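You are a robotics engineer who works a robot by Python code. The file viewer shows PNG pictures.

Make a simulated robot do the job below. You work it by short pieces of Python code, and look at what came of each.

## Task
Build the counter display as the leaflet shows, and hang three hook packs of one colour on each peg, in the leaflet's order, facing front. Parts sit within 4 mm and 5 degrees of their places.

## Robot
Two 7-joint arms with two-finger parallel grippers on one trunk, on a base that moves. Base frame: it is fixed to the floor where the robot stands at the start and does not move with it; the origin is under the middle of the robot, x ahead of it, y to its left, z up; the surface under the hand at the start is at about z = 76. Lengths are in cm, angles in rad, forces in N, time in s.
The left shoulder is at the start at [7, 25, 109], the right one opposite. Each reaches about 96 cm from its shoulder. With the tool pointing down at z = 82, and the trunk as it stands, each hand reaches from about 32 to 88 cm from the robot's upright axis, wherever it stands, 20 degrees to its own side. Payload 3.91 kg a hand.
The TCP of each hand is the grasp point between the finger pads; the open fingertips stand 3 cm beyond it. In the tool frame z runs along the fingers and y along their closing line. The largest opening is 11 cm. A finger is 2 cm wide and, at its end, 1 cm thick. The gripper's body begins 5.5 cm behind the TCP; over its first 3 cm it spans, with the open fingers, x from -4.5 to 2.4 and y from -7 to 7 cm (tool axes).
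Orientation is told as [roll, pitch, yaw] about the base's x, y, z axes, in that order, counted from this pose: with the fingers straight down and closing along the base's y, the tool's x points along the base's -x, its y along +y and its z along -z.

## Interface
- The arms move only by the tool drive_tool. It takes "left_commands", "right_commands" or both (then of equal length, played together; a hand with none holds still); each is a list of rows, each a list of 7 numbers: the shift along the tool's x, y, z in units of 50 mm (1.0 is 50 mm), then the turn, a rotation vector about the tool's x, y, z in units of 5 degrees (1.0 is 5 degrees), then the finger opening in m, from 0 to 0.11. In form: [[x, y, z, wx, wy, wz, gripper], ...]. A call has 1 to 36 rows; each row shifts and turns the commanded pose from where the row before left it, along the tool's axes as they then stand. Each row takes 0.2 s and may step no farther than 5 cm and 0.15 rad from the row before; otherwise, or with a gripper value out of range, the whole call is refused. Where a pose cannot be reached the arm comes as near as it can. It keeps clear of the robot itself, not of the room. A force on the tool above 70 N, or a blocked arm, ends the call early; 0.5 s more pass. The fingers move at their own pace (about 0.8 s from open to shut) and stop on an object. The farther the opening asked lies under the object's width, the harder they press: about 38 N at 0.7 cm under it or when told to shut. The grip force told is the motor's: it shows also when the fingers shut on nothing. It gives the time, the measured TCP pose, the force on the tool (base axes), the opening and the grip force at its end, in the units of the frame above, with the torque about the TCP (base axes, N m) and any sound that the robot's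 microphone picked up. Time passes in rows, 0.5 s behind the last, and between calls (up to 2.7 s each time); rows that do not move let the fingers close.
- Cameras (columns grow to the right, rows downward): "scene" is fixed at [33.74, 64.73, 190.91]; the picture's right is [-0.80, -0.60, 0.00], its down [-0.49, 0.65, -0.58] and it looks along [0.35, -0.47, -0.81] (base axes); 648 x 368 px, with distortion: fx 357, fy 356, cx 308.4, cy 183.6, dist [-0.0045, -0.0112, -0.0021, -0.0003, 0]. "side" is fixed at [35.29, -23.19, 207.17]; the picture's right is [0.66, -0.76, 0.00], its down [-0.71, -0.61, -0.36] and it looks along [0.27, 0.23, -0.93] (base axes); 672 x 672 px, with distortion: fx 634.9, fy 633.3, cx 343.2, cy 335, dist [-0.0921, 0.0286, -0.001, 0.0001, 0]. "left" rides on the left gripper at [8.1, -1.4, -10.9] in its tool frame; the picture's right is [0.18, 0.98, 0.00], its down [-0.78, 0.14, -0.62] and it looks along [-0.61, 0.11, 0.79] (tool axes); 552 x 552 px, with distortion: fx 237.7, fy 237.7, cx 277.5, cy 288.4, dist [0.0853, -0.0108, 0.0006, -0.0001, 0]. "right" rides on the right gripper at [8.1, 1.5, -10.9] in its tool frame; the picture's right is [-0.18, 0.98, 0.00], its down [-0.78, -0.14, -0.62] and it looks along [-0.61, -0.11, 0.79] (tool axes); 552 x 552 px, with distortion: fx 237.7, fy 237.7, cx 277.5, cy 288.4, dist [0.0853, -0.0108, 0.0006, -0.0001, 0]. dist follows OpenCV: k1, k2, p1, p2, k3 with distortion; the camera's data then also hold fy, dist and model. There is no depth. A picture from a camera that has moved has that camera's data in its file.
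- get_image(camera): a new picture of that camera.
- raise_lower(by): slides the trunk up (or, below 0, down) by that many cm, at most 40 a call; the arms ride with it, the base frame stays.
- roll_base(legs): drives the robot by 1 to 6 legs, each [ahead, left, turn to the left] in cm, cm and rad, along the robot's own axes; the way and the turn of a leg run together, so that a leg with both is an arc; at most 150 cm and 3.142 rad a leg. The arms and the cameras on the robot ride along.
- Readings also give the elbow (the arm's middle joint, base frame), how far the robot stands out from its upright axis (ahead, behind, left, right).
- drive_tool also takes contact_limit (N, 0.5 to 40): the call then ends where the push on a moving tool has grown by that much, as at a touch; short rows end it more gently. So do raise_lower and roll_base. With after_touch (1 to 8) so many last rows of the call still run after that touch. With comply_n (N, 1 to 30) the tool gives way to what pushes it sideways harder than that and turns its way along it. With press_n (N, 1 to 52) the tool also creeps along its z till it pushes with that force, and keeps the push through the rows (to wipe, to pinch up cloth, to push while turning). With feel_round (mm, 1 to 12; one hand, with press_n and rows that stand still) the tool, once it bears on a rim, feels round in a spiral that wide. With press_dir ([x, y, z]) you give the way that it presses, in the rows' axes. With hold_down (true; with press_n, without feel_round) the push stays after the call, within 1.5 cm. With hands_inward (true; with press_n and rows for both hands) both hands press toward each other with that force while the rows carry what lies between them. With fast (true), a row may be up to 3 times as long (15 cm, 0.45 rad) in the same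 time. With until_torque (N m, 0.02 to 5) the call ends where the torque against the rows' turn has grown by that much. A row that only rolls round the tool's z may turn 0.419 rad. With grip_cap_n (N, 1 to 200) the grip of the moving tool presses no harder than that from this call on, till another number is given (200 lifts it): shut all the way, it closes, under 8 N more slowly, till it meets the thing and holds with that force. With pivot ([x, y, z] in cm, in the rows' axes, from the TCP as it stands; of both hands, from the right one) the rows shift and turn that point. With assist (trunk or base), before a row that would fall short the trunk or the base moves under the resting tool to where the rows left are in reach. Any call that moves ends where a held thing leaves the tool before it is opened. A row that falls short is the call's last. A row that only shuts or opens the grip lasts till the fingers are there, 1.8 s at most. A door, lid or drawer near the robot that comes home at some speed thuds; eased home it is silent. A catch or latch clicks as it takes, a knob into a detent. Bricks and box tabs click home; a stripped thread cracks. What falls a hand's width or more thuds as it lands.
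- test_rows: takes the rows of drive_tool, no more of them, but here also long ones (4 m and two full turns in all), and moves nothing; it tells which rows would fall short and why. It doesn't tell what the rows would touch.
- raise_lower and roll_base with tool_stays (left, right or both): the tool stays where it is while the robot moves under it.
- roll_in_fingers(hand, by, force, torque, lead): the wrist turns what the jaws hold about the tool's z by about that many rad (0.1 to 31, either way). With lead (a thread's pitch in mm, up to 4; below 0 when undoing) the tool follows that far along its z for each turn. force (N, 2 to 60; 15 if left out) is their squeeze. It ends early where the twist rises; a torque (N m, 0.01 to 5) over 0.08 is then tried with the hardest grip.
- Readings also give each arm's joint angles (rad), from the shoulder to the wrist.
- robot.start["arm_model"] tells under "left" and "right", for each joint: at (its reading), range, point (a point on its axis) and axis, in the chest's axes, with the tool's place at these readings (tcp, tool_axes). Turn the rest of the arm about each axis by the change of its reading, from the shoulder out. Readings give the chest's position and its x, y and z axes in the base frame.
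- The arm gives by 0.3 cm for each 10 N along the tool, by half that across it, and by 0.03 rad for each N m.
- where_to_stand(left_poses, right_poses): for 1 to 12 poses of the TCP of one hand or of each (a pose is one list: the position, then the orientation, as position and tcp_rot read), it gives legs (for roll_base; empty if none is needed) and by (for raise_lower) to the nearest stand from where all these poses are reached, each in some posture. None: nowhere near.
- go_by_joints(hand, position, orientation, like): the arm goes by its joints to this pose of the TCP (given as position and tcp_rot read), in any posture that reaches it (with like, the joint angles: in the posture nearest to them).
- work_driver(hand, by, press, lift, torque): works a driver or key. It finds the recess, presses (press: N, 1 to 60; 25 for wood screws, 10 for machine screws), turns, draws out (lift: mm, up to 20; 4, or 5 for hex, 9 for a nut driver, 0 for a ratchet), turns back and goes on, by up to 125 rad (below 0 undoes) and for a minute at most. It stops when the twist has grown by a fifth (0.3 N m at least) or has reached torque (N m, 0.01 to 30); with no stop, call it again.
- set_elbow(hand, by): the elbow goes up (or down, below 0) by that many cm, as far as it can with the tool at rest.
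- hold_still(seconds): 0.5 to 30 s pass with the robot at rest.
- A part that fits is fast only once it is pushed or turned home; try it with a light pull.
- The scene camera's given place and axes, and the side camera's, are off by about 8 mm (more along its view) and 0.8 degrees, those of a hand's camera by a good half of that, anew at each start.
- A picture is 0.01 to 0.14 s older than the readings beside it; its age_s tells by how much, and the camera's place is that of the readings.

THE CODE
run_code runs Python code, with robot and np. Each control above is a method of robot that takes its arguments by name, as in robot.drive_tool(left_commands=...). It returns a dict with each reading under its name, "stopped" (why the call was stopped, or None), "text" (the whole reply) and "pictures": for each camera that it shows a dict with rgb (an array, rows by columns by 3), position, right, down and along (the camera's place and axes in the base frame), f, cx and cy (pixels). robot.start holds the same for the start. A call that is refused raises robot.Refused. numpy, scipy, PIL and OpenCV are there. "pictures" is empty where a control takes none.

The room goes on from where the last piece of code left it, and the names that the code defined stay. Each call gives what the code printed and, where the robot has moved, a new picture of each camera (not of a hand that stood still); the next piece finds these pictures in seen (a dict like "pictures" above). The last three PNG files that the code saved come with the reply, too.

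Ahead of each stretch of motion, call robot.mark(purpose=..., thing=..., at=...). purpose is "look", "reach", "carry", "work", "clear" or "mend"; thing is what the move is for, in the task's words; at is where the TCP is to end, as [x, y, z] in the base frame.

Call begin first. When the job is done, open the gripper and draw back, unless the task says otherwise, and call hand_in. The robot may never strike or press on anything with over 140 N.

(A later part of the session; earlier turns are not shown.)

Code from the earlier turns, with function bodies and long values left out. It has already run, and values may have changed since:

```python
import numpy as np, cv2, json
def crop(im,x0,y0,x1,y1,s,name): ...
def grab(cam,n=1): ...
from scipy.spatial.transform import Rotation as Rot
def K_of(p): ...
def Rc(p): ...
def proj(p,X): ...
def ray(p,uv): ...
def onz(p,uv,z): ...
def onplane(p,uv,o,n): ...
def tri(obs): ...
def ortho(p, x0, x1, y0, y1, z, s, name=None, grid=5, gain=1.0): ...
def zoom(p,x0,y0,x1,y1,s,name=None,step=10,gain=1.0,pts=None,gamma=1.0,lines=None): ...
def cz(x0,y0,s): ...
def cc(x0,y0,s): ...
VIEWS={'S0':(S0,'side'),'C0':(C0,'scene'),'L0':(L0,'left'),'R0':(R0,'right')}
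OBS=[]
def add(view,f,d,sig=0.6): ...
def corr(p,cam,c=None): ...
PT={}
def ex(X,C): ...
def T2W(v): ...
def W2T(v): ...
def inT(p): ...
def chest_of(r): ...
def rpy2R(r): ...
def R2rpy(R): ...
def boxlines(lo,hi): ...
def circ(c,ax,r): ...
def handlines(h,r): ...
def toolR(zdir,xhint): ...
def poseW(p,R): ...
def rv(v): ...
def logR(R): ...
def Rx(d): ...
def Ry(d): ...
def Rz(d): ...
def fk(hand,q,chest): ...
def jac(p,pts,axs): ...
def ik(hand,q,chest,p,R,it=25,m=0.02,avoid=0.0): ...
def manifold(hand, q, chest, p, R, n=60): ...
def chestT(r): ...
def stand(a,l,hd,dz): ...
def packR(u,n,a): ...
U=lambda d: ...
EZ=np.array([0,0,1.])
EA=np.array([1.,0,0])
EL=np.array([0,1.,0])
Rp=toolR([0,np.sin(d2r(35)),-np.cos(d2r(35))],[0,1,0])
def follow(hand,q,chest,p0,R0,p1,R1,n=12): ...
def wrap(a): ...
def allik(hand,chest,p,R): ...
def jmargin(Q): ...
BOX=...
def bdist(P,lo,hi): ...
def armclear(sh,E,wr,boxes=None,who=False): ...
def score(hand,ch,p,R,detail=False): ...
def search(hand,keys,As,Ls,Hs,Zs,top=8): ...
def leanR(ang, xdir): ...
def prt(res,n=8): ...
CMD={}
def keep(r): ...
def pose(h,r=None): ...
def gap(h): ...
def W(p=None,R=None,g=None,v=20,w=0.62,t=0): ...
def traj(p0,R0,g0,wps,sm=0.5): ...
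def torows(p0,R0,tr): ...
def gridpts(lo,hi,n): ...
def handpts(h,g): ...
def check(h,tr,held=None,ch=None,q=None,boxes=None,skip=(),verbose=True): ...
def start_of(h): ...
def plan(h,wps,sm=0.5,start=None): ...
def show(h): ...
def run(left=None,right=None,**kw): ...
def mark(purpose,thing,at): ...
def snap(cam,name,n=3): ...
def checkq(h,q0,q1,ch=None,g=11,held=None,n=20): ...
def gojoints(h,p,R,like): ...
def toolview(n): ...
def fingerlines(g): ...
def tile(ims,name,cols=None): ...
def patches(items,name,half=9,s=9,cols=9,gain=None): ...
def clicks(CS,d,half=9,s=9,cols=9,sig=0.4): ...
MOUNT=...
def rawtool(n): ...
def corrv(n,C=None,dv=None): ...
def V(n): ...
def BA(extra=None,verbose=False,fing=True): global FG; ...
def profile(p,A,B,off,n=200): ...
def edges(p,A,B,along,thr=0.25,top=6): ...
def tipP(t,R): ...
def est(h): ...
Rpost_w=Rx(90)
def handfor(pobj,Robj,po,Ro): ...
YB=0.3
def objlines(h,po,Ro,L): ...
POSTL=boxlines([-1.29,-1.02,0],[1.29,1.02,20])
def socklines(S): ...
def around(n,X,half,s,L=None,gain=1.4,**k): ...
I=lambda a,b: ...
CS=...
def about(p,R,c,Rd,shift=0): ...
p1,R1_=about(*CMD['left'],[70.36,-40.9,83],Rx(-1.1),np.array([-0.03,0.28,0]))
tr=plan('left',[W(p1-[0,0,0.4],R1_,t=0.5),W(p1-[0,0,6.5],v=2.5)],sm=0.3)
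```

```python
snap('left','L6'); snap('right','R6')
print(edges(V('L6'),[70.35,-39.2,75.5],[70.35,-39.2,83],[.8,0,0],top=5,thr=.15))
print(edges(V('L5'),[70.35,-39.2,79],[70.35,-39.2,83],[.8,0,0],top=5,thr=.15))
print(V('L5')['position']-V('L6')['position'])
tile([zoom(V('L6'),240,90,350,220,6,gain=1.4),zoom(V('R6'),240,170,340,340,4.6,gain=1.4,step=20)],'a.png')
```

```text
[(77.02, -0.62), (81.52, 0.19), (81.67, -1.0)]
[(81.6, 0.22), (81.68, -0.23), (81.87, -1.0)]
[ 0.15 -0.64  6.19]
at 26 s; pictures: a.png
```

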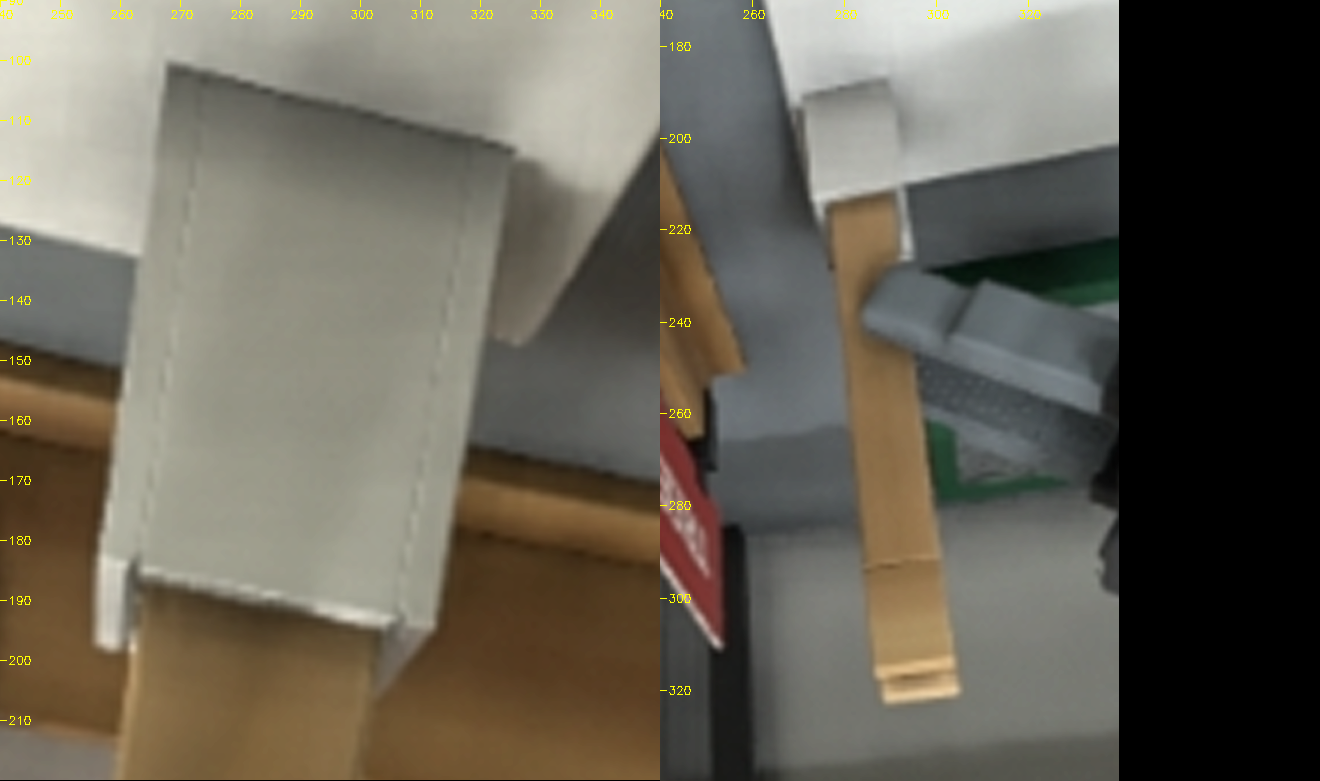

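```python
BOX['back']=([99.55,-80,0],[120,90,250]); BOX['shelf']=([79.2,-54.6,107.3],[100,5.9,109.3]); BOX['leg']=([97.3,2.8,76],[100,5.6,108]); BOX['table']=([34,-57,70],[100,75,76.1])
BOX['postR']=([69,-41.7,76],[71.7,-39.5,97])
p0,R0_=pose('left')
Rp2=Ry(-6)@Rp; pg2a=tipP([94.4,20.5,77.3],Rp2); pre2=pg2a+[-0.4,0,3.5]
trA=plan('left',[W(g=5,t=0.3),W(p0-5*R0_[:,2],v=12),W([69,-8,96],Rx(-75)@Rp,6.6),W([76,19,92],Rx(-25)@Rp),W(pre2+[-2.5,0,1.5],Rp2),W(pre2,Rp2,v=8)])
trA=[(p0,R0_,4.5)]*2+[(p,R,max(g,4.5)) for p,R,g in trA[1:]]
check('left',trA)
check('left',plan('left',[W(pg2a,Rp2,6.6)],start=(pre2,Rp2))[2:],q=check('left',trA,verbose=False))
print(len(trA))
```

```text
left rows 27 ikerr 0.01 jm 0.29 q [ 1.21  0.45 -1.75  0.88  1.07 -1.54 -0.56] elbow [ 69.  32. 115.] | near: ['fing/postR 0.9@0', 'fing/back 0.9@26', 'body/back 1.2@26', 'arm/leg 1.5@26', 'arm/shelf 1.5@21', 'body/leg 2.0@26']
left rows 2 ikerr 0.00 jm 0.53 q [ 1.16  0.38 -1.76  0.74  1.06 -1.47 -0.6 ] elbow [ 68.  29. 113.] | near: ['fing/table 0.1@1', 'fing/back 0.5@1', 'body/back 0.8@1', 'arm/leg 1.1@1', 'body/leg 1.7@1']
27
at 26 s; pictures: none, as the robot has not moved
```

```python
Rp30=Rx(-5)@Rp; Rp2=Ry(-6)@Rp30; pg2a=tipP([94.4,20.6,77.25],Rp2); pre2=pg2a+[-0.4,0,3.5]
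trA=plan('left',[W(g=5,t=0.3),W(p0-5*R0_[:,2],v=12),W([69,-8,95],Rx(-75)@Rp,6.6),W([76,20,90],Rx(-25)@Rp),W(pre2+[-2.5,0,1.5],Rp2),W(pre2,Rp2,v=8)])
trA=[(p0,R0_,4.5)]*2+[(p,R,max(g,4.5)) for p,R,g in trA[1:]]
check('left',trA)
mark('reach','far post',pre2)
r=run(left=trA)
snap('left','L7'); snap('right','R7'); snap('side','S7',6)
print([edges(V('L7'),[93,l,78.15],[98.5,l,78.15],[0,.5,0],top=2) for l in (27.5,25)],edges(V('L7'),[97.8,33,76.1],[102,33,76.1],[0,1,0],top=2))
tile([around('R7',[70.3,-40.6,95],30,8),around('S7',[70.3,-40.6,90],30,8),around('L7',[96,24,78],60,4,step=20)],'a.png')
```

```text
left rows 27 ikerr 0.01 jm 0.29 q [ 1.21  0.5  -1.72  0.95  1.09 -1.49 -0.56] elbow [ 69.  34. 116.] | near: ['fing/postR 0.9@0', 'fing/back 0.9@26', 'body/back 1.3@26', 'arm/leg 2.5@26', 'arm/shelf 2.6@22']
left p [93.7  19.37 83.55] z [ 0.09  0.51 -0.86] x [-0.06  0.86  0.5 ] gap 6.61 gf 0.1 F [-0.25  0.43  0.2 ] Tq [-0.01  0.   -0.05] 
   q [ 1.2   0.52 -1.68  0.98  1.05 -1.53 -0.55] elbow [ 69.34  35.11 115.29] chest z 128.87 | off cmd [-0.04  0.19  0.35] [ 0.44 -0.03  0.24] deg
t 33.1 stopped: None ["left joints allow a turn about the tool's z of: [2.443, -3.665]"]
[[(94.45, 0.86), (96.97, -1.0)], [(94.57, 0.76), (97.08, -1.0)]] [(99.52, -1.0), (99.94, 0.5)]
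at 33 s; pictures: scene, left, side, a.png
```

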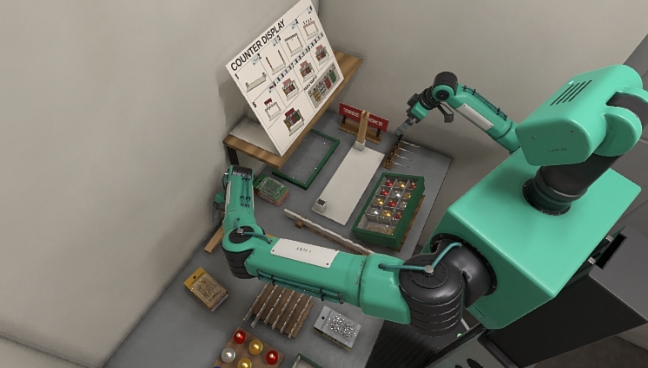

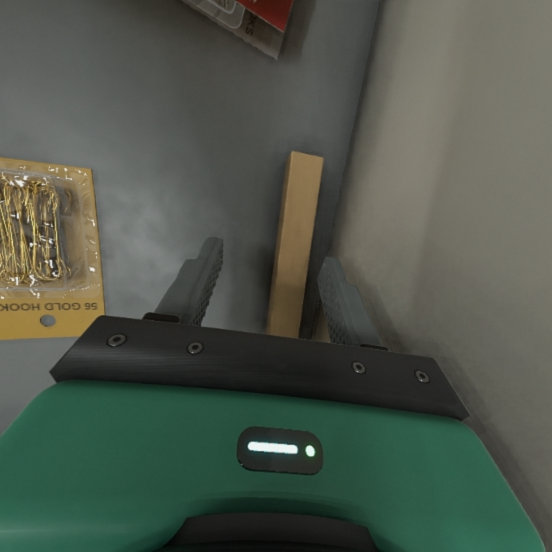

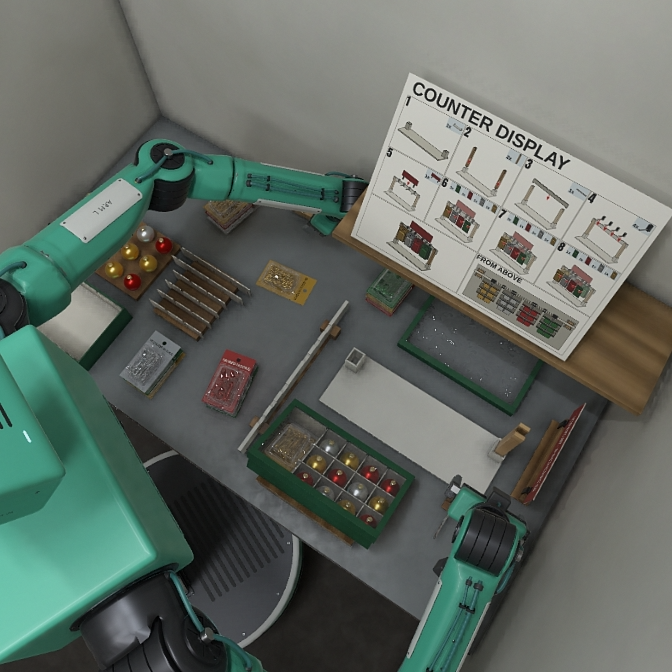

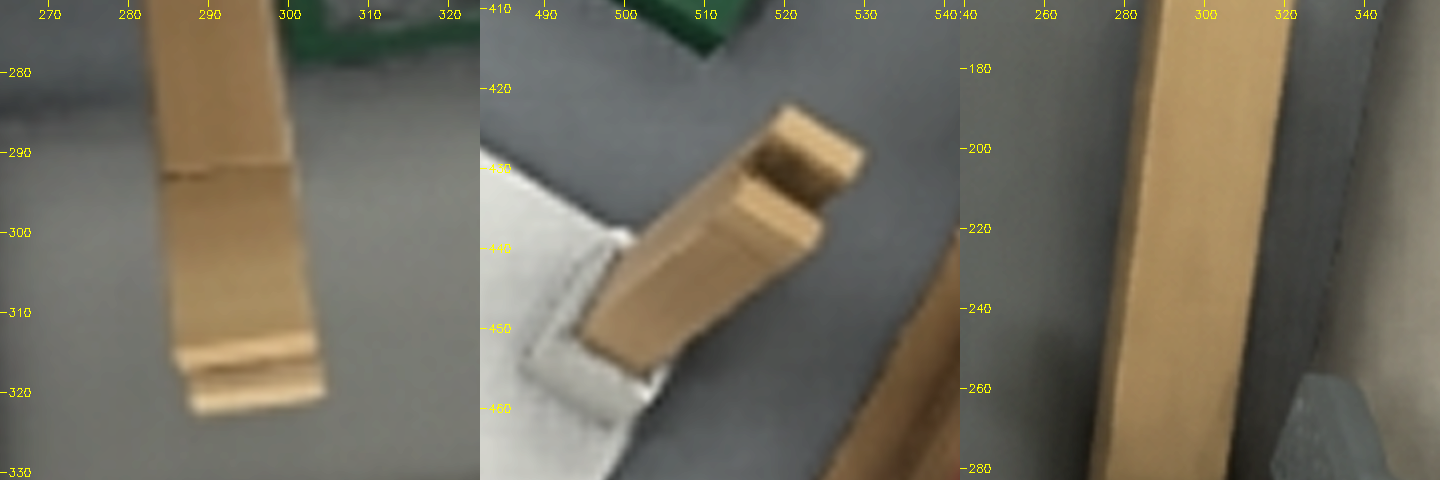

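```python
def remount():
    for cam in ('left','right'):
        a=[rawtool(n) for n in VIEWS if VIEWS[n][1]==cam]
        MOUNT[cam]['position']=np.mean([x[0] for x in a],0); MOUNT[cam]['right'],MOUNT[cam]['down'],MOUNT[cam]['along']=Rot.from_matrix([x[1] for x in a]).mean().as_matrix()
remount(); print(MOUNT['left']['position'],MOUNT['right']['position'])
def picpose(n):
    p,cam=VIEWS[n]; q=inT(p); R=Rc(q).T@Rc(MOUNT[cam]); return q['position']-R@MOUNT[cam]['position'],R
def meas(h,n=None):
    p,R=pose(h)
    if n: 
        p2,R2=picpose(n); p=(p+p2)/2; R=rv(0.5*logR(R2@R.T))@R
    return p,R
def sync(h,n=None,k=0.75):
    p,R=meas(h,n)
    if h in CMD: p=CMD[h][0]+k*(p-CMD[h][0]); R=rv(k*logR(R@CMD[h][1].T))@CMD[h][1]
    CMD[h]=(p,R)
sync('left','L7')
pg2a=tipP([94.5,20.6,77.25],Rp2); pg2=tipP([94.0,20.6,76.9],Rp30)
mark('reach','far post',pg2)
r=run(left=plan('left',[W(pg2a+[0,0,1.8],Rp2,v=6),W(pg2a,v=3)],sm=0.3),contact_limit=5)
if not r['stopped']:
    tr=plan('left',[W(pg2a+[-0.3,0,-0.1],g=5.6,t=0.4),W(pg2,Rp30,3.6,t=0.8)],sm=0.2); tr+=[(pg2,Rp30,1.5)]*3
    r=run(left=tr)
snap('left','L8');
```

```text
[  8.05  -1.51 -10.85] [  8.03   1.3  -10.93]
left p [94.22 19.2  79.81] z [ 0.1   0.5  -0.86] x [-0.05  0.86  0.5 ] gap 6.61 gf 0.1 F [ 0.25  0.37 -0.6 ] Tq [0.   0.01 0.02] 
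   q [ 1.15  0.45 -1.7   0.85  1.05 -1.44 -0.59] elbow [ 68.31  32.7  113.37] chest z 128.97 | off cmd [-0.02  0.03  0.11] [ 0.16 -0.2  -0.25] deg
t 35.2 stopped: None ["left joints allow a turn about the tool's z of: [2.443, -3.665]"]
left p [94.15 19.18 79.45] z [-0.    0.5  -0.86] x [0.   0.86 0.5 ] gap 2.50 gf 37.8 F [0.45 0.35 0.7 ] Tq [ 0.03 -0.01  0.01] 
   q [ 1.14  0.41 -1.67  0.74  1.12 -1.48 -0.72] elbow [ 68.52  30.81 113.47] chest z 128.97 | off cmd [0.15 0.01 0.08] [ 0.2   0.2  -0.11] deg
t 38.3 stopped: None ["left joints allow a turn about the tool's z of: [2.269, -3.84]"]
at 38 s; pictures: scene, left, side
```

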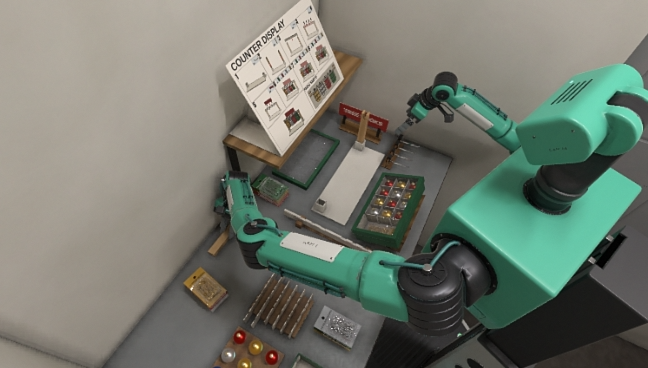

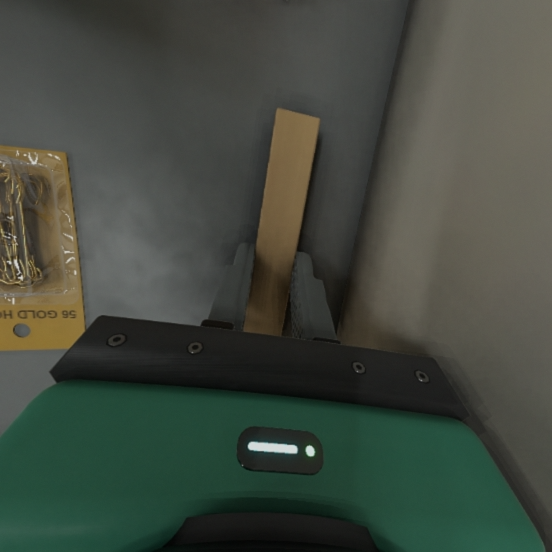

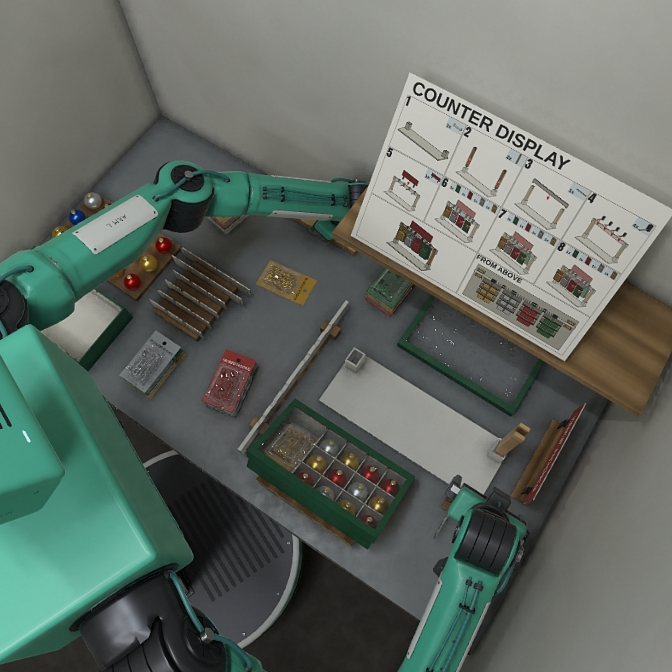

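```python
pe,Re=meas('left','L8'); v=V('L8')
fl=(onz(v,(277,108),78.15)+onz(v,(320,118),78.15))/2; print(fl,pe)
Ro=Re.T@Rpost_w; po=Re.T@(np.array([fl[0],fl[1],77.13-0.28])-pe); print(po); po[1]=0
Ro=Rp30.T@Rpost_w@Rx(0.8)
HELD=gridpts([-1.3,-1,0],[1.3,1,20],(2,2,8))@Ro.T+po
SL=np.array([70.21,-5.62,81.55])
pP,RP=handfor(SL+[0,0,1.3],Rz(YB),po,Ro)
sync('left','L8')
tr=plan('left',[W(pg2+[-1.2,0,2.5],v=10),W([86,19,87],Rx(-15)@Rp30),W([76,12,95],Rx(-62)@Rp30),W(pP+[0,2,2.5],RP),W(pP,RP,v=8)])
check('left',tr,HELD)
mark('carry','far post',pP)
r=run(left=tr)
snap('left','L9'); snap('right','R9'); snap('side','S9',6); snap('scene','C9',6); sync('left','L9')
L=objlines('left',po,Ro,POSTL)+socklines(SL)
tile([around('L9',SL,40,6),around('C9',SL,24,10),around('S9',SL,24,10),around('L9',SL,40,6,L),around('C9',SL,24,10,L),around('S9',SL,24,10,L)],'a.png',3)
```

```text
[94.08 28.9  78.15] [94.09 19.21 79.44]
[ 7.08 -0.04  7.11]
left rows 19 ikerr 0.01 jm 0.48 q [ 0.78  0.82 -1.28  1.83  1.47 -0.39 -0.56] elbow [ 61.  49. 109.] | near: ['held/table -0.4@0', 'fing/table 0.4@0', 'body/back 0.7@0', 'arm/leg 1.0@0', 'held/sockL 1.1@18', 'body/leg 2.7@0']
left p [69.99 -2.88 92.55] z [ 0.   -0.87 -0.49] x [-0.    0.49 -0.87] gap 2.50 gf 37.8 F [ 0.68 -0.19 -1.3 ] Tq [ 0.06 -0.02  0.  ] 
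   q [ 0.78  0.83 -1.29  1.85  1.45 -0.39 -0.52] elbow [ 60.7   49.33 109.21] chest z 128.63 | off cmd [-0.21 -0.02  0.05] [ 0.18  0.   -0.19] deg
t 42.4 stopped: None ["left joints allow a turn about the tool's z of: [2.443, -3.665]"]
at 42 s; pictures: scene, left, side, a.png
```

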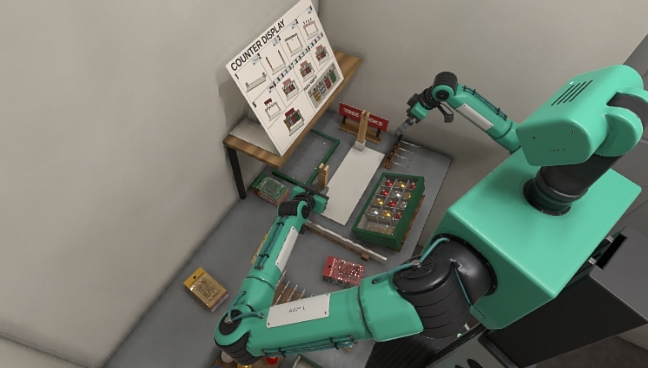

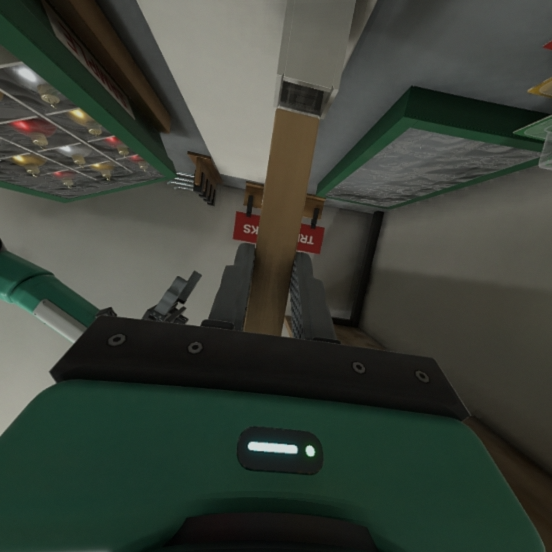

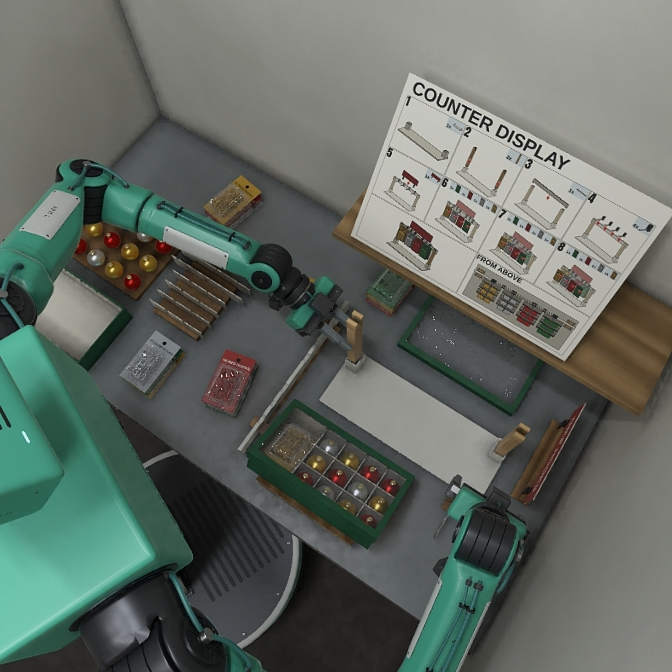

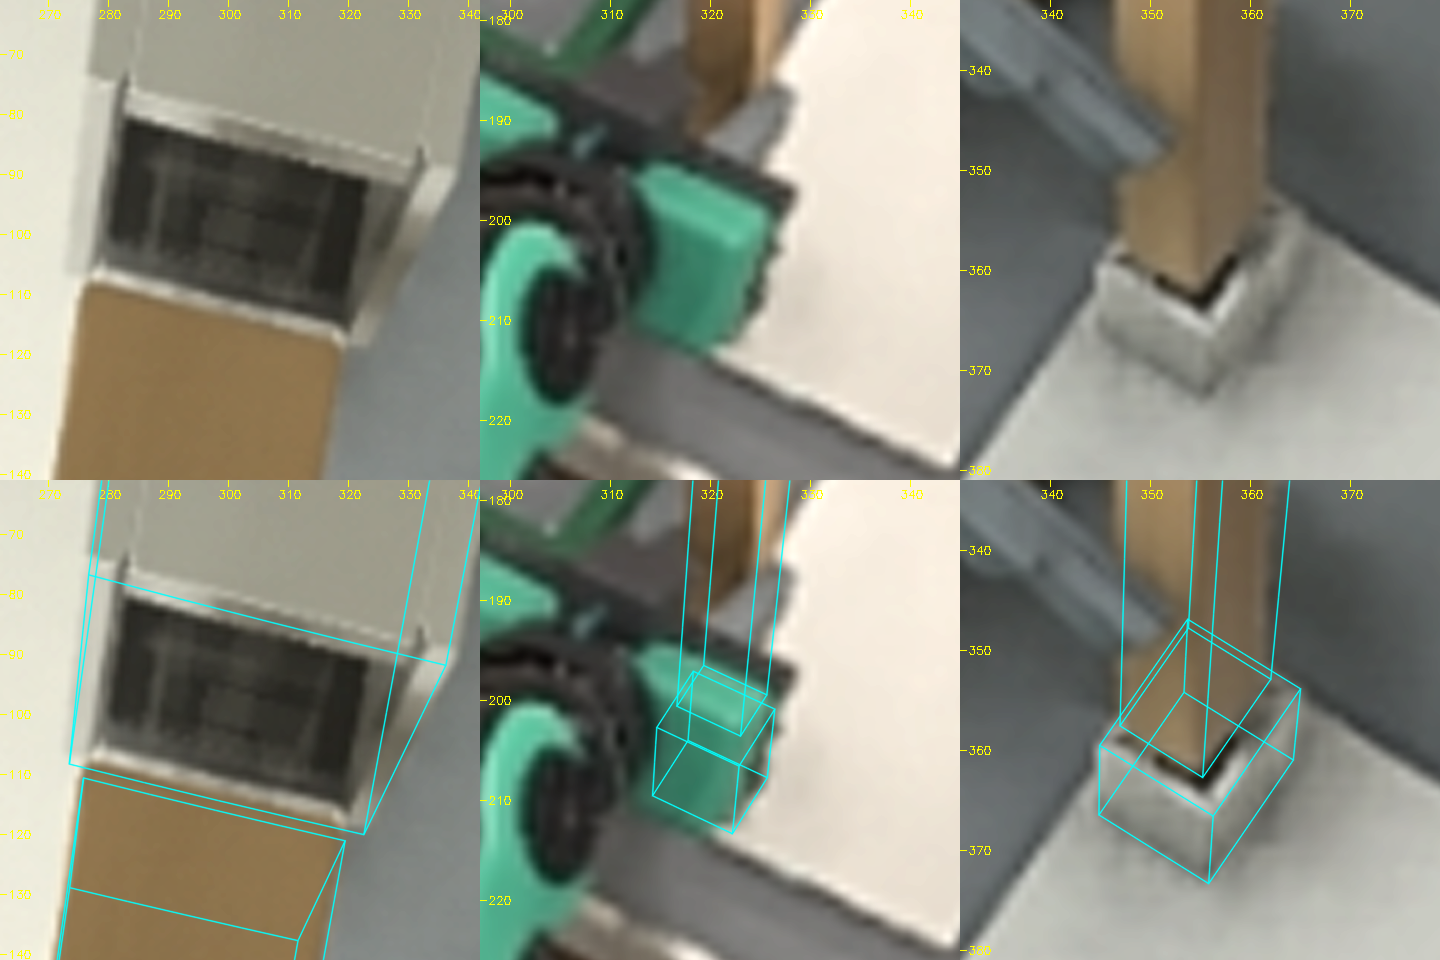

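```python
add('L9',I,dict(f2_fl=(276.3,107.7),sl_fl=(277,73.7),sl_bl=(337.7,89),sl_br=(323.7,118.5),sl_fr=(272.7,106.5)),0.6)
add('S9',I,dict(f2_fl=(347.2,357),sl_fl=(344.7,359.3),sl_fr=(356,365.7),sl_br=(365,353.8)),0.5)
BA(ex)
for k in ['f2_fl','sl_fl','sl_fr','sl_bl','sl_br']: print(k,W2T(PT[k]))
z=PT['f2_fl'][2]; print(onz(V('L9'),(319,118),z),onz(V('S9'),(355.2,362.2),z))
for zz in [84,87,90]: print(zz,edges(V('L9'),[68,-4.6,zz],[72.7,-4.6,zz],[0,0,.3],top=2))
for zz in [84.5,88,95,98,101]: print(zz,edges(V('S9'),[68.85,-8,zz],[68.85,-3.5,zz],[0,0,.5],top=3,thr=.15))
L=objlines('left',po,Ro,POSTL)
tile([around('C9',SL+[0,0,17],20,12,L),around('S9',SL+[0,0,17],20,12,L),around('S9',SL+[0,0,17],20,12)],'a.png',3)
```

```text
side [ 0.3  -0.63  0.46] [ 0.1  -0.12 -0.04]
scene [0.55 0.08 0.91] [-0.17 -1.1   0.25]
left [ 0.48 -0.08 -0.13] [-0.11  0.25  0.67]
right [ 0.61 -0.54  0.61] [-0.11 -0.06  0.41]
finger [0.96 2.86 0.05 0.01]
S0 rms 0.32 [('r_hr', [0.2, 1.1])] [0. 0. 0. 0. 0. 0.]
L0 rms 0.34 [] [ 0.01  0.03  0.03  0.02 -0.02 -0.01]
R0 rms 0.44 [('sr_fl', [-1.3, 0.3])] [-0.03 -0.02 -0.03  0.   -0.    0.04]
C0 rms 0.40 [('p1_bn', [0.6, 1.4])] [0. 0. 0. 0. 0. 0.]
L3 rms 0.71 [('p2_bn', [2.7, -0.3])] [ 0.01 -0.    0.01  0.   -0.    0.  ]
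L2 rms 0.22 [] [ 0.    0.06  0.02  0.05  0.01 -0.  ]
R3 rms 0.20 [] [-0.09 -0.04  0.01 -0.02  0.03  0.02]
R2 rms 0.19 [] [ 0.01 -0.02  0.01 -0.02  0.   -0.01]
L1 rms 0.12 [] [-0.01 -0.04 -0.02 -0.03  0.    0.01]
L5 rms 0.18 [] [ 0.01 -0.07 -0.03 -0.02  0.   -0.01]
R5 rms 0.16 [] [ 0.08  0.04 -0.02  0.01 -0.03 -0.02]
S5 rms 0.30 [] [0. 0. 0. 0. 0. 0.]
L4 rms 0.09 [] [-0.01 -0.02 -0.03 -0.01  0.   -0.01]
L9 rms 0.16 [] [-0.01  0.03  0.04  0.01  0.    0.  ]
S9 rms 0.29 [] [0. 0. 0. 0. 0. 0.]
fingers [-0.4 -0.5 -0.6  0.4  1.  -0.4 -0.   0.1 -0.4  0.3  0.  -1.3  0.2 -0.3  0.3 -0.1 -0.3  0.4 -0.4  0.6  0.7  0.3 -0.  -0.   0.  -0.  -0.3  0.1 -0.2 -0.   0.1
 -0.   0.3 -0.1]
f2_fl [68.8  -4.49 82.85]
sl_fl [68.58 -4.17 81.52]
sl_fr [68.55 -6.89 81.57]
sl_bl [71.94 -4.1  81.53]
sl_br [71.97 -6.97 81.52]
[71.28 -4.48 82.85] [68.85 -6.5  82.85]
84 [(68.75, -1.0), (71.33, 0.27)]
87 [(68.69, 1.0), (71.36, -0.65)]
90 [(68.64, 1.0), (71.39, -0.86)]
84.5 [(-7.45, 0.31), (-7.1, -1.0), (-6.75, 0.55)]
88 [(-7.95, -1.0), (-7.28, 0.36), (-4.67, -0.2)]
95 [(-7.63, 0.75), (-6.04, 0.6), (-4.22, -1.0)]
98 [(-5.98, 0.4), (-4.48, 0.34), (-4.2, -1.0)]
101 [(-7.7, 0.38), (-6.02, 1.0), (-4.09, -0.7)]
at 42 s; pictures: a.png
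```

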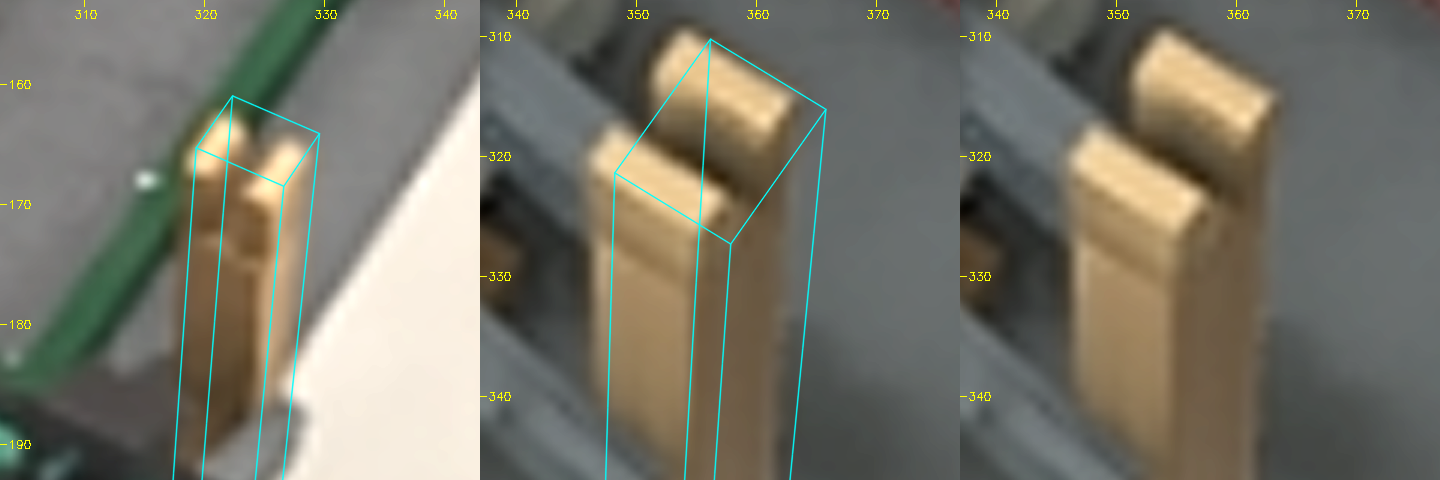

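```python
OBS[:]=[o for o in OBS if not(o[0]=='L3' and o[1]=='p2_bn')]
p1,R1_=about(*CMD['left'],[70.04,-5.5,82.85],Rx(1.3),np.array([0.2,-0.03,0]))
mark('carry','far post',p1-[0,0,5.9])
tr=plan('left',[W(p1-[0,0,0.4],R1_,t=0.5),W(p1-[0,0,6.5],v=2.5)],sm=0.3)
r=run(left=tr,contact_limit=8)
snap('left','L10'); print('went down',p1[2]-meas('left','L10')[0][2])
```

```text
left p [70.38 -3.06 87.04] z [ 0.   -0.86 -0.51] x [-0.    0.51 -0.86] gap 2.50 gf 37.5 F [ 0.73 -0.6   0.  ] Tq [-0.13  0.04  0.  ] 
   q [ 0.73  0.78 -1.31  1.73  1.54 -0.35 -0.7 ] elbow [ 60.3   47.89 106.8 ] chest z 128.64 
t 46.3 stopped: stopped in row 17 (left hand): the force on the tool changed by as much as was asked; the commanded pose now lies on the row's line, as far along as the tool got ["left joints allow a turn about the tool's z of: [2.269, -3.665]", "stopped in row 17 (left hand): the force on the tool changed by as much as was asked; the commanded pose now lies on the row's line, as far along as the tool got"]
went down 5.635922720305786
at 46 s; pictures: scene, left, side
```

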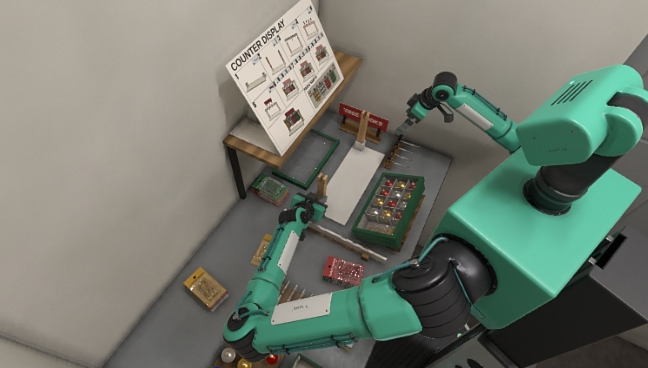

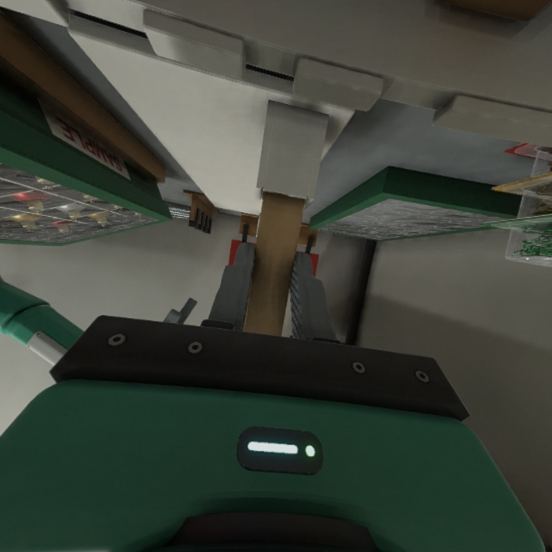

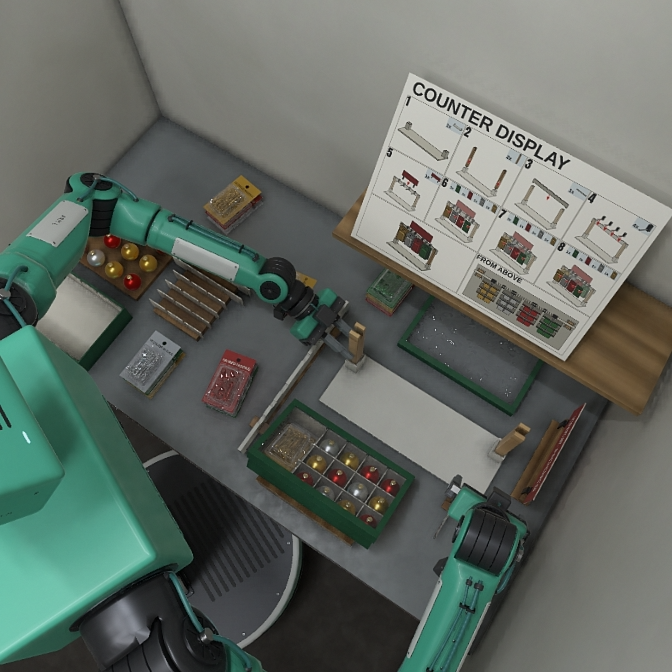

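```python
def planeview(p,o,ex_,ey_,x0,x1,y0,y1,s,grid=1,gain=1.3,lab=2):
    # picture right = ex_, up = ey_
    xs=x0+np.arange(int((x1-x0)*s))/s; ys=y1-np.arange(int((y1-y0)*s))/s; X,Y=np.meshgrid(xs,ys)
    uv=proj(p,np.array(o,float)+X[...,None]*np.array(ex_,float)+Y[...,None]*np.array(ey_,float)).astype(np.float32)
    im=np.clip(cv2.remap(p['rgb'],uv[...,0],uv[...,1],cv2.INTER_CUBIC)*float(gain),0,255).astype(np.uint8)
    if grid:
        for x in np.arange(np.ceil(x0/grid)*grid,x1,grid):
            for y in np.arange(np.ceil(y0/grid)*grid,y1,grid): cv2.circle(im,(int(round((x-x0)*s)),int(round((y1-y)*s))),1,(0,255,255),-1)
            if x%lab==0: cv2.putText(im,'%g'%x,(int((x-x0)*s)-8,12),0,0.42,(255,255,0),1)
        for y in np.arange(np.ceil(y0/grid)*grid,y1,grid):
            if y%lab==0: cv2.putText(im,'%g'%y,(1,int((y1-y)*s)+4),0,0.42,(255,255,0),1)
    return im
ims=[planeview(V(n),[0,3.4,0],EA,EZ,39.5,82,75,82.5,38,gain=g) for n,g in (('L0',1.3),('L10',1.7),('L2',1.4))]
ims+=[planeview(V(n),[0,0,80.75],EA,EL,39.5,82,-0.5,7,38) for n in ('R2',)]
tile(ims,'a.png',1)
for k in ['bar_fl','bar_fr','bar_nl','bar_nr']: print(k,W2T(PT[k]))
```

```text
bar_fl [80.26  3.6  80.59]
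bar_fr [80.26  2.7  80.59]
bar_nl [41.06  3.44 80.56]
bar_nr [41.05  2.7  80.59]
at 46 s; pictures: a.png
```

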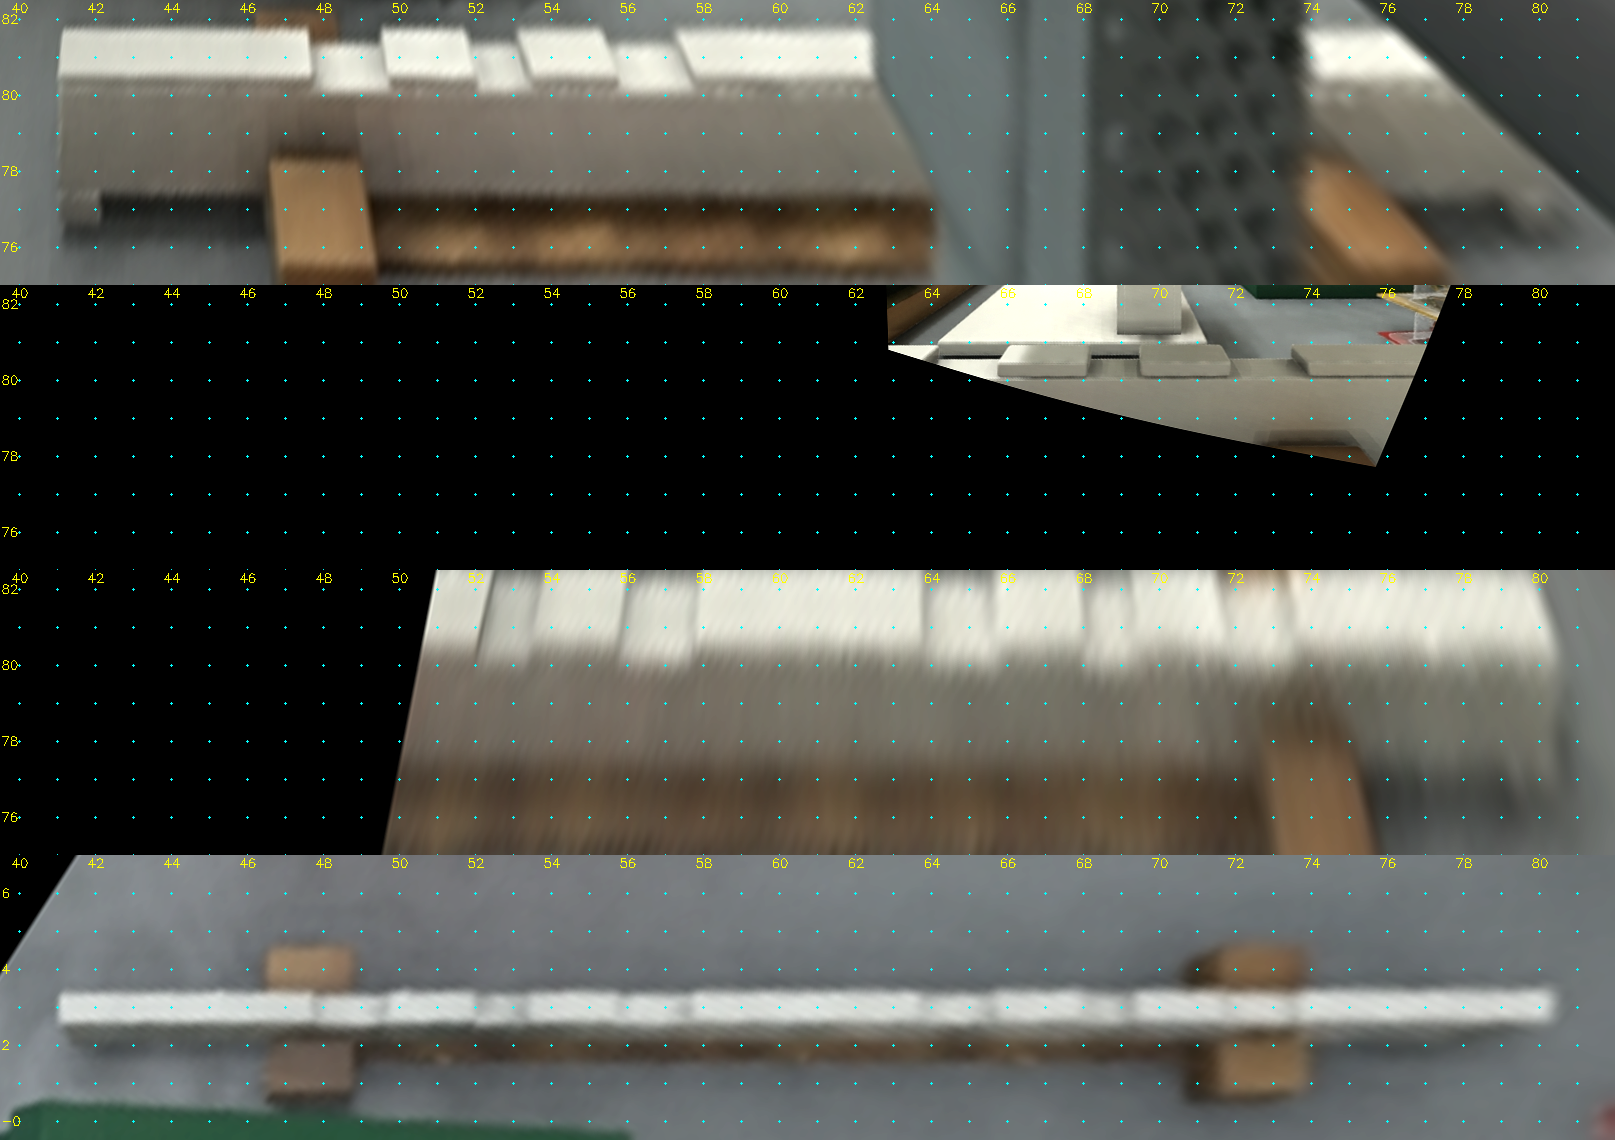

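```python
BOX['postL']=([68.9,-6.7,76],[71.6,-4.5,97]); 
sync('left','L10'); p0,R0_=CMD['left']
Rb=Rz(0.1)@leanR(15,-EA); pgb=tipP([60.9,3.11,78.0],Rb)
w=logR(Rb@R0_.T)
trA=plan('left',[W(p0-4*R0_[:,2]+[0,0,1],g=4.5,v=12),W([65,4,93],rv(.4*w)@R0_),W(pgb+[0,0,7],Rb),W(pgb+[0,0,3],v=12),W(pgb,v=6)])
trA=[(p0,R0_,4.5)]*2+[(p,R,max(g,4.5)) for p,R,g in trA[1:]]
check('left',trA)
```

```text
left rows 24 ikerr 0.01 jm 0.17 q [ 0.39  0.46 -1.05  1.94  0.31 -1.7   1.46] elbow [51. 40. 95.] | near: ['fing/bar -0.4@20', 'fing/postL 0.8@0', 'cam/box3 0.8@23', 'body/box5 1.4@23', 'cam/box2 1.4@23', 'fing/stackC 1.4@21', 'fing/table 1.5@23']
at 46 s; pictures: none, as the robot has not moved
```

```python
Rb=Rz(0.1)@leanR(3,-EA); pgb=tipP([60.72,3.11,77.9],Rb); w=logR(Rb@R0_.T)
trA=plan('left',[W(p0-4*R0_[:,2]+[0,0,1],g=4.5,v=12),W([65,4,93],rv(.4*w)@R0_),W(pgb+[0,0,7],Rb),W(pgb+[0,0,3],v=12),W(pgb,v=6)])
trA=[(p0,R0_,4.5)]*2+[(p,R,max(g,4.5)) for p,R,g in trA[1:]]
check('left',trA)
trA+=[(pgb,Rb,0)]*4
mark('reach','crossbar',pgb)
r=run(left=trA)
snap('left','L11'); snap('right','R11'); snap('side','S11',8); snap('scene','C11',6); 
tile([around('S11',[70.3,-5.6,96.9],14,16),around('S11',[70.3,-40.6,96.9],14,16),around('R11',[70.3,-40.6,96.9],18,12.4),around('C11',[70.3,-5.6,96.9],14,16),around('C11',[70.3,-40.6,96.9],14,16)],'a.png',3)
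```

```text
left rows 25 ikerr 0.01 jm 0.24 q [ 0.53  0.51 -1.12  1.88  0.65 -1.65  1.5 ] elbow [56. 40. 98.] | near: ['fing/bar -0.4@21', 'fing/postL 0.8@0', 'fing/stackC 1.6@22', 'fing/table 1.6@24', 'body/box5 2.8@24', 'fing/sockL 2.9@0', 'body/stackC 2.9@24']
left p [60.53  3.07 80.74] z [ 0.05  0.   -1.  ] x [-1.   -0.   -0.05] gap 0.76 gf 38.1 F [-0.11 -0.09  0.1 ] Tq [-0.04  0.06 -0.06] 
   q [ 0.48  0.48 -1.05  1.89  0.6  -1.68  1.46] elbow [54.05 39.84 97.16] chest z 128.68 | off cmd [-0.04 -0.04 -0.01] [0.23 0.02 0.04] deg
t 53.1 stopped: None ["left joints allow a turn about the tool's z of: [5.236, -2.269]"]
at 53 s; pictures: scene, left, side, a.png
```

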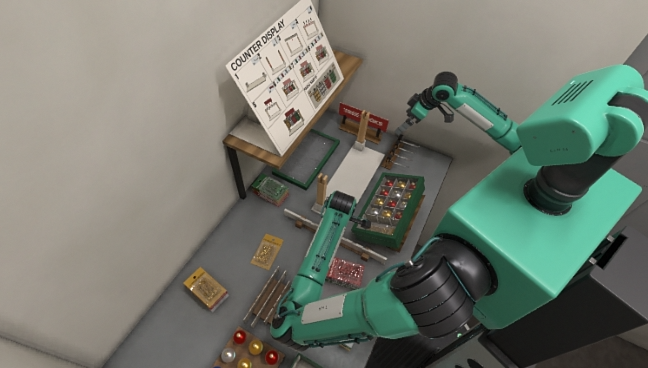

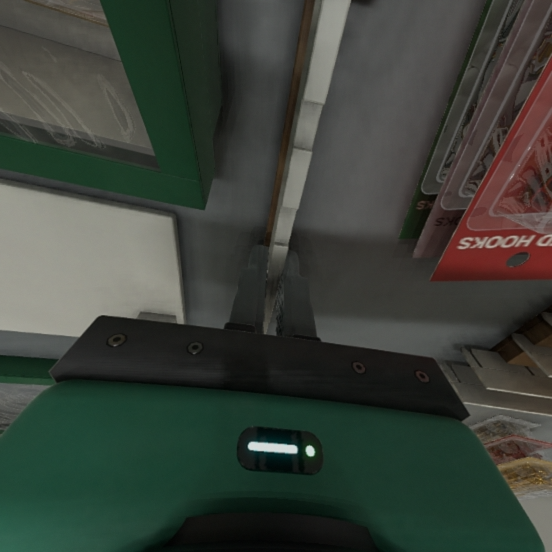

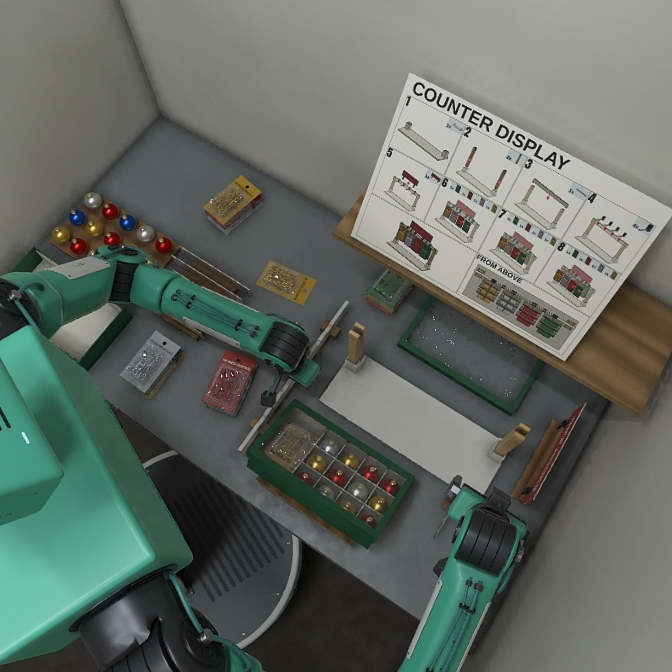

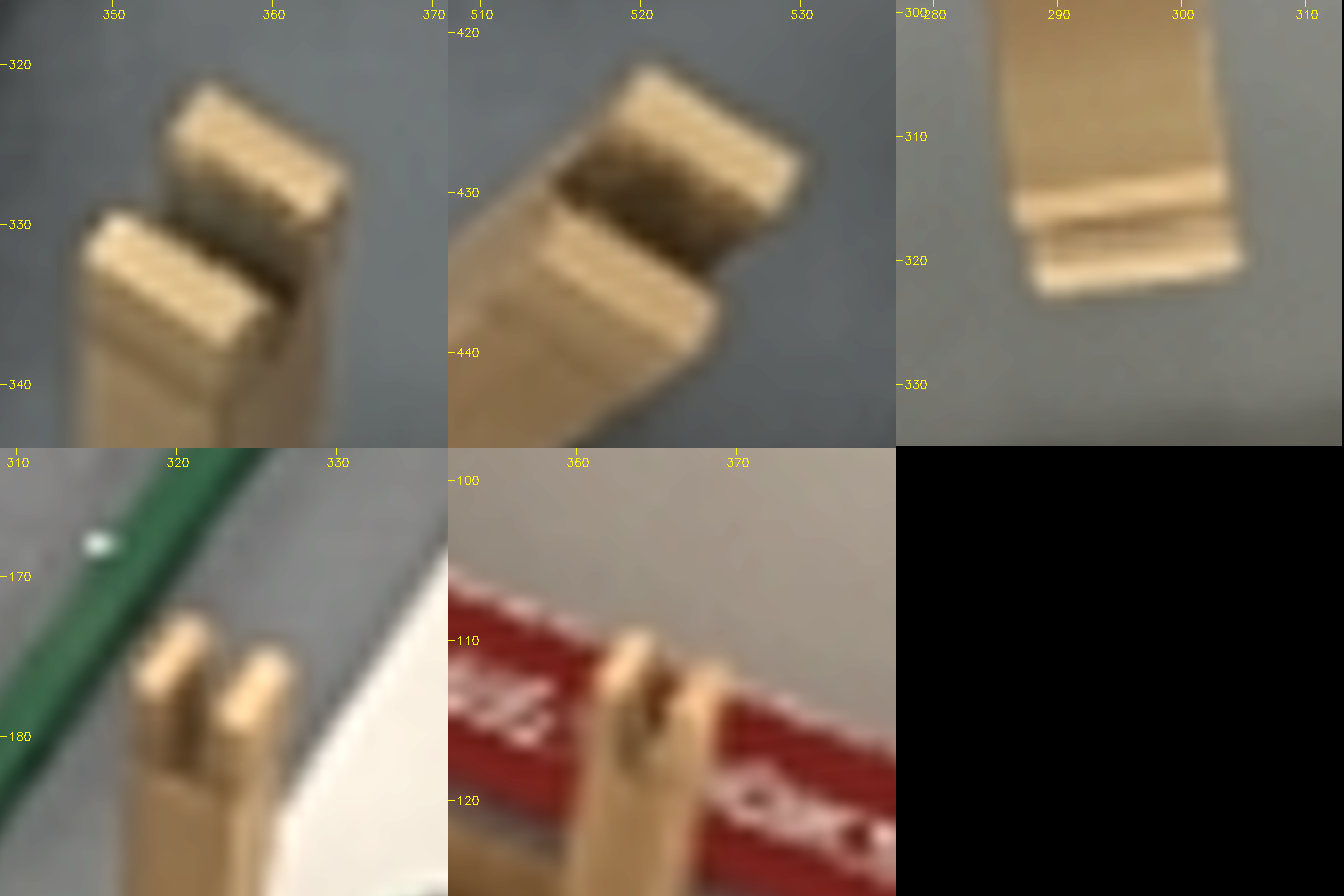

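```python
S=V('S11'); C=V('C11'); Rr=V('R11')
for nm,o in dict(Lb=[(S,(359.25,325.5)),(C,(319.75,174.9))],Lf=[(S,(353.9,333.4)),(C,(324.9,177.1))],Rb=[(S,(524.1,426.7)),(C,(363.1,111.6)),(Rr,(296.6,320.9))],Rf=[(S,(519.4,435.4)),(C,(367.9,113.25)),(Rr,(295.1,315.0))]).items():
    print(nm,tri(o),onz(S,o[0][1],97.0))
print('slot floor / top',edges(Rr,[69.05,-40.6,92],[69.05,-40.6,98.5],[0,.6,0],thr=.1))
print('bar notches',edges(V('L11'),[50,3.11,80.5],[60,3.11,80.5],[0,.25,0],thr=.2))
print('bar sides',[edges(V('L11'),[a,2,80.5],[a,4.3,80.5],[.4,0,0],top=2) for a in (51,54.5,58.5)])
print('bar ends',edges(S,[39,3.08,80.5],[43,3.08,80.5],[0,.2,0],top=1),edges(S,[78,3.15,80.5],[82,3.15,80.5],[0,.2,0],top=1),[edges(S,[a,2,80.5],[a,4.3,80.5],[1,0,0],top=2) for a in (43,78)])
print(meas('left','L11'))
```

```text
Lb (array([71.29, -5.49, 96.89]), [array([ 0.1, -0.2]), array([0.1, 0.1])]) [71.21 -5.52 97.  ]
Lf (array([69.41, -5.54, 96.89]), [array([ 0.1, -0.1]), array([0.1, 0.1])]) [69.34 -5.56 97.  ]
Rb (array([ 71.31, -40.46,  97.02]), [array([ 0.2, -0.2]), array([ 0.2, -0.2]), array([ 0.5, -0.8])]) [ 71.26 -40.46  97.  ]
Rf (array([ 69.4, -40.5,  97. ]), [array([-0.,  0.]), array([-0. , -0.2]), array([ 0.2, -0.4])]) [ 69.41 -40.5   97.  ]
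slot floor / top [(94.22, -0.34), (97.02, 0.58), (97.31, -0.79), (97.51, 0.33), (97.75, 0.56), (98.01, -1.0)]
bar notches [(52.03, -0.57), (53.36, -0.35), (53.48, 0.81), (55.74, -0.33), (57.57, -0.7), (57.74, 1.0)]
bar sides [[(2.88, 0.9), (3.65, -1.0)], [(2.88, 0.77), (3.64, -1.0)], [(2.71, 0.55), (3.65, -1.0)]]
bar ends [(41.02, 1.0)] [(80.42, -1.0)] [[(2.69, 0.86), (3.44, -1.0)], [(2.74, 1.0), (3.53, -0.87)]]
(array([60.45,  3.14, 80.72]), array([[-1.  , -0.  ,  0.05],
       [-0.  ,  1.  ,  0.  ],
       [-0.05,  0.  , -1.  ]]))
at 53 s; pictures: none, as the robot has not moved
```

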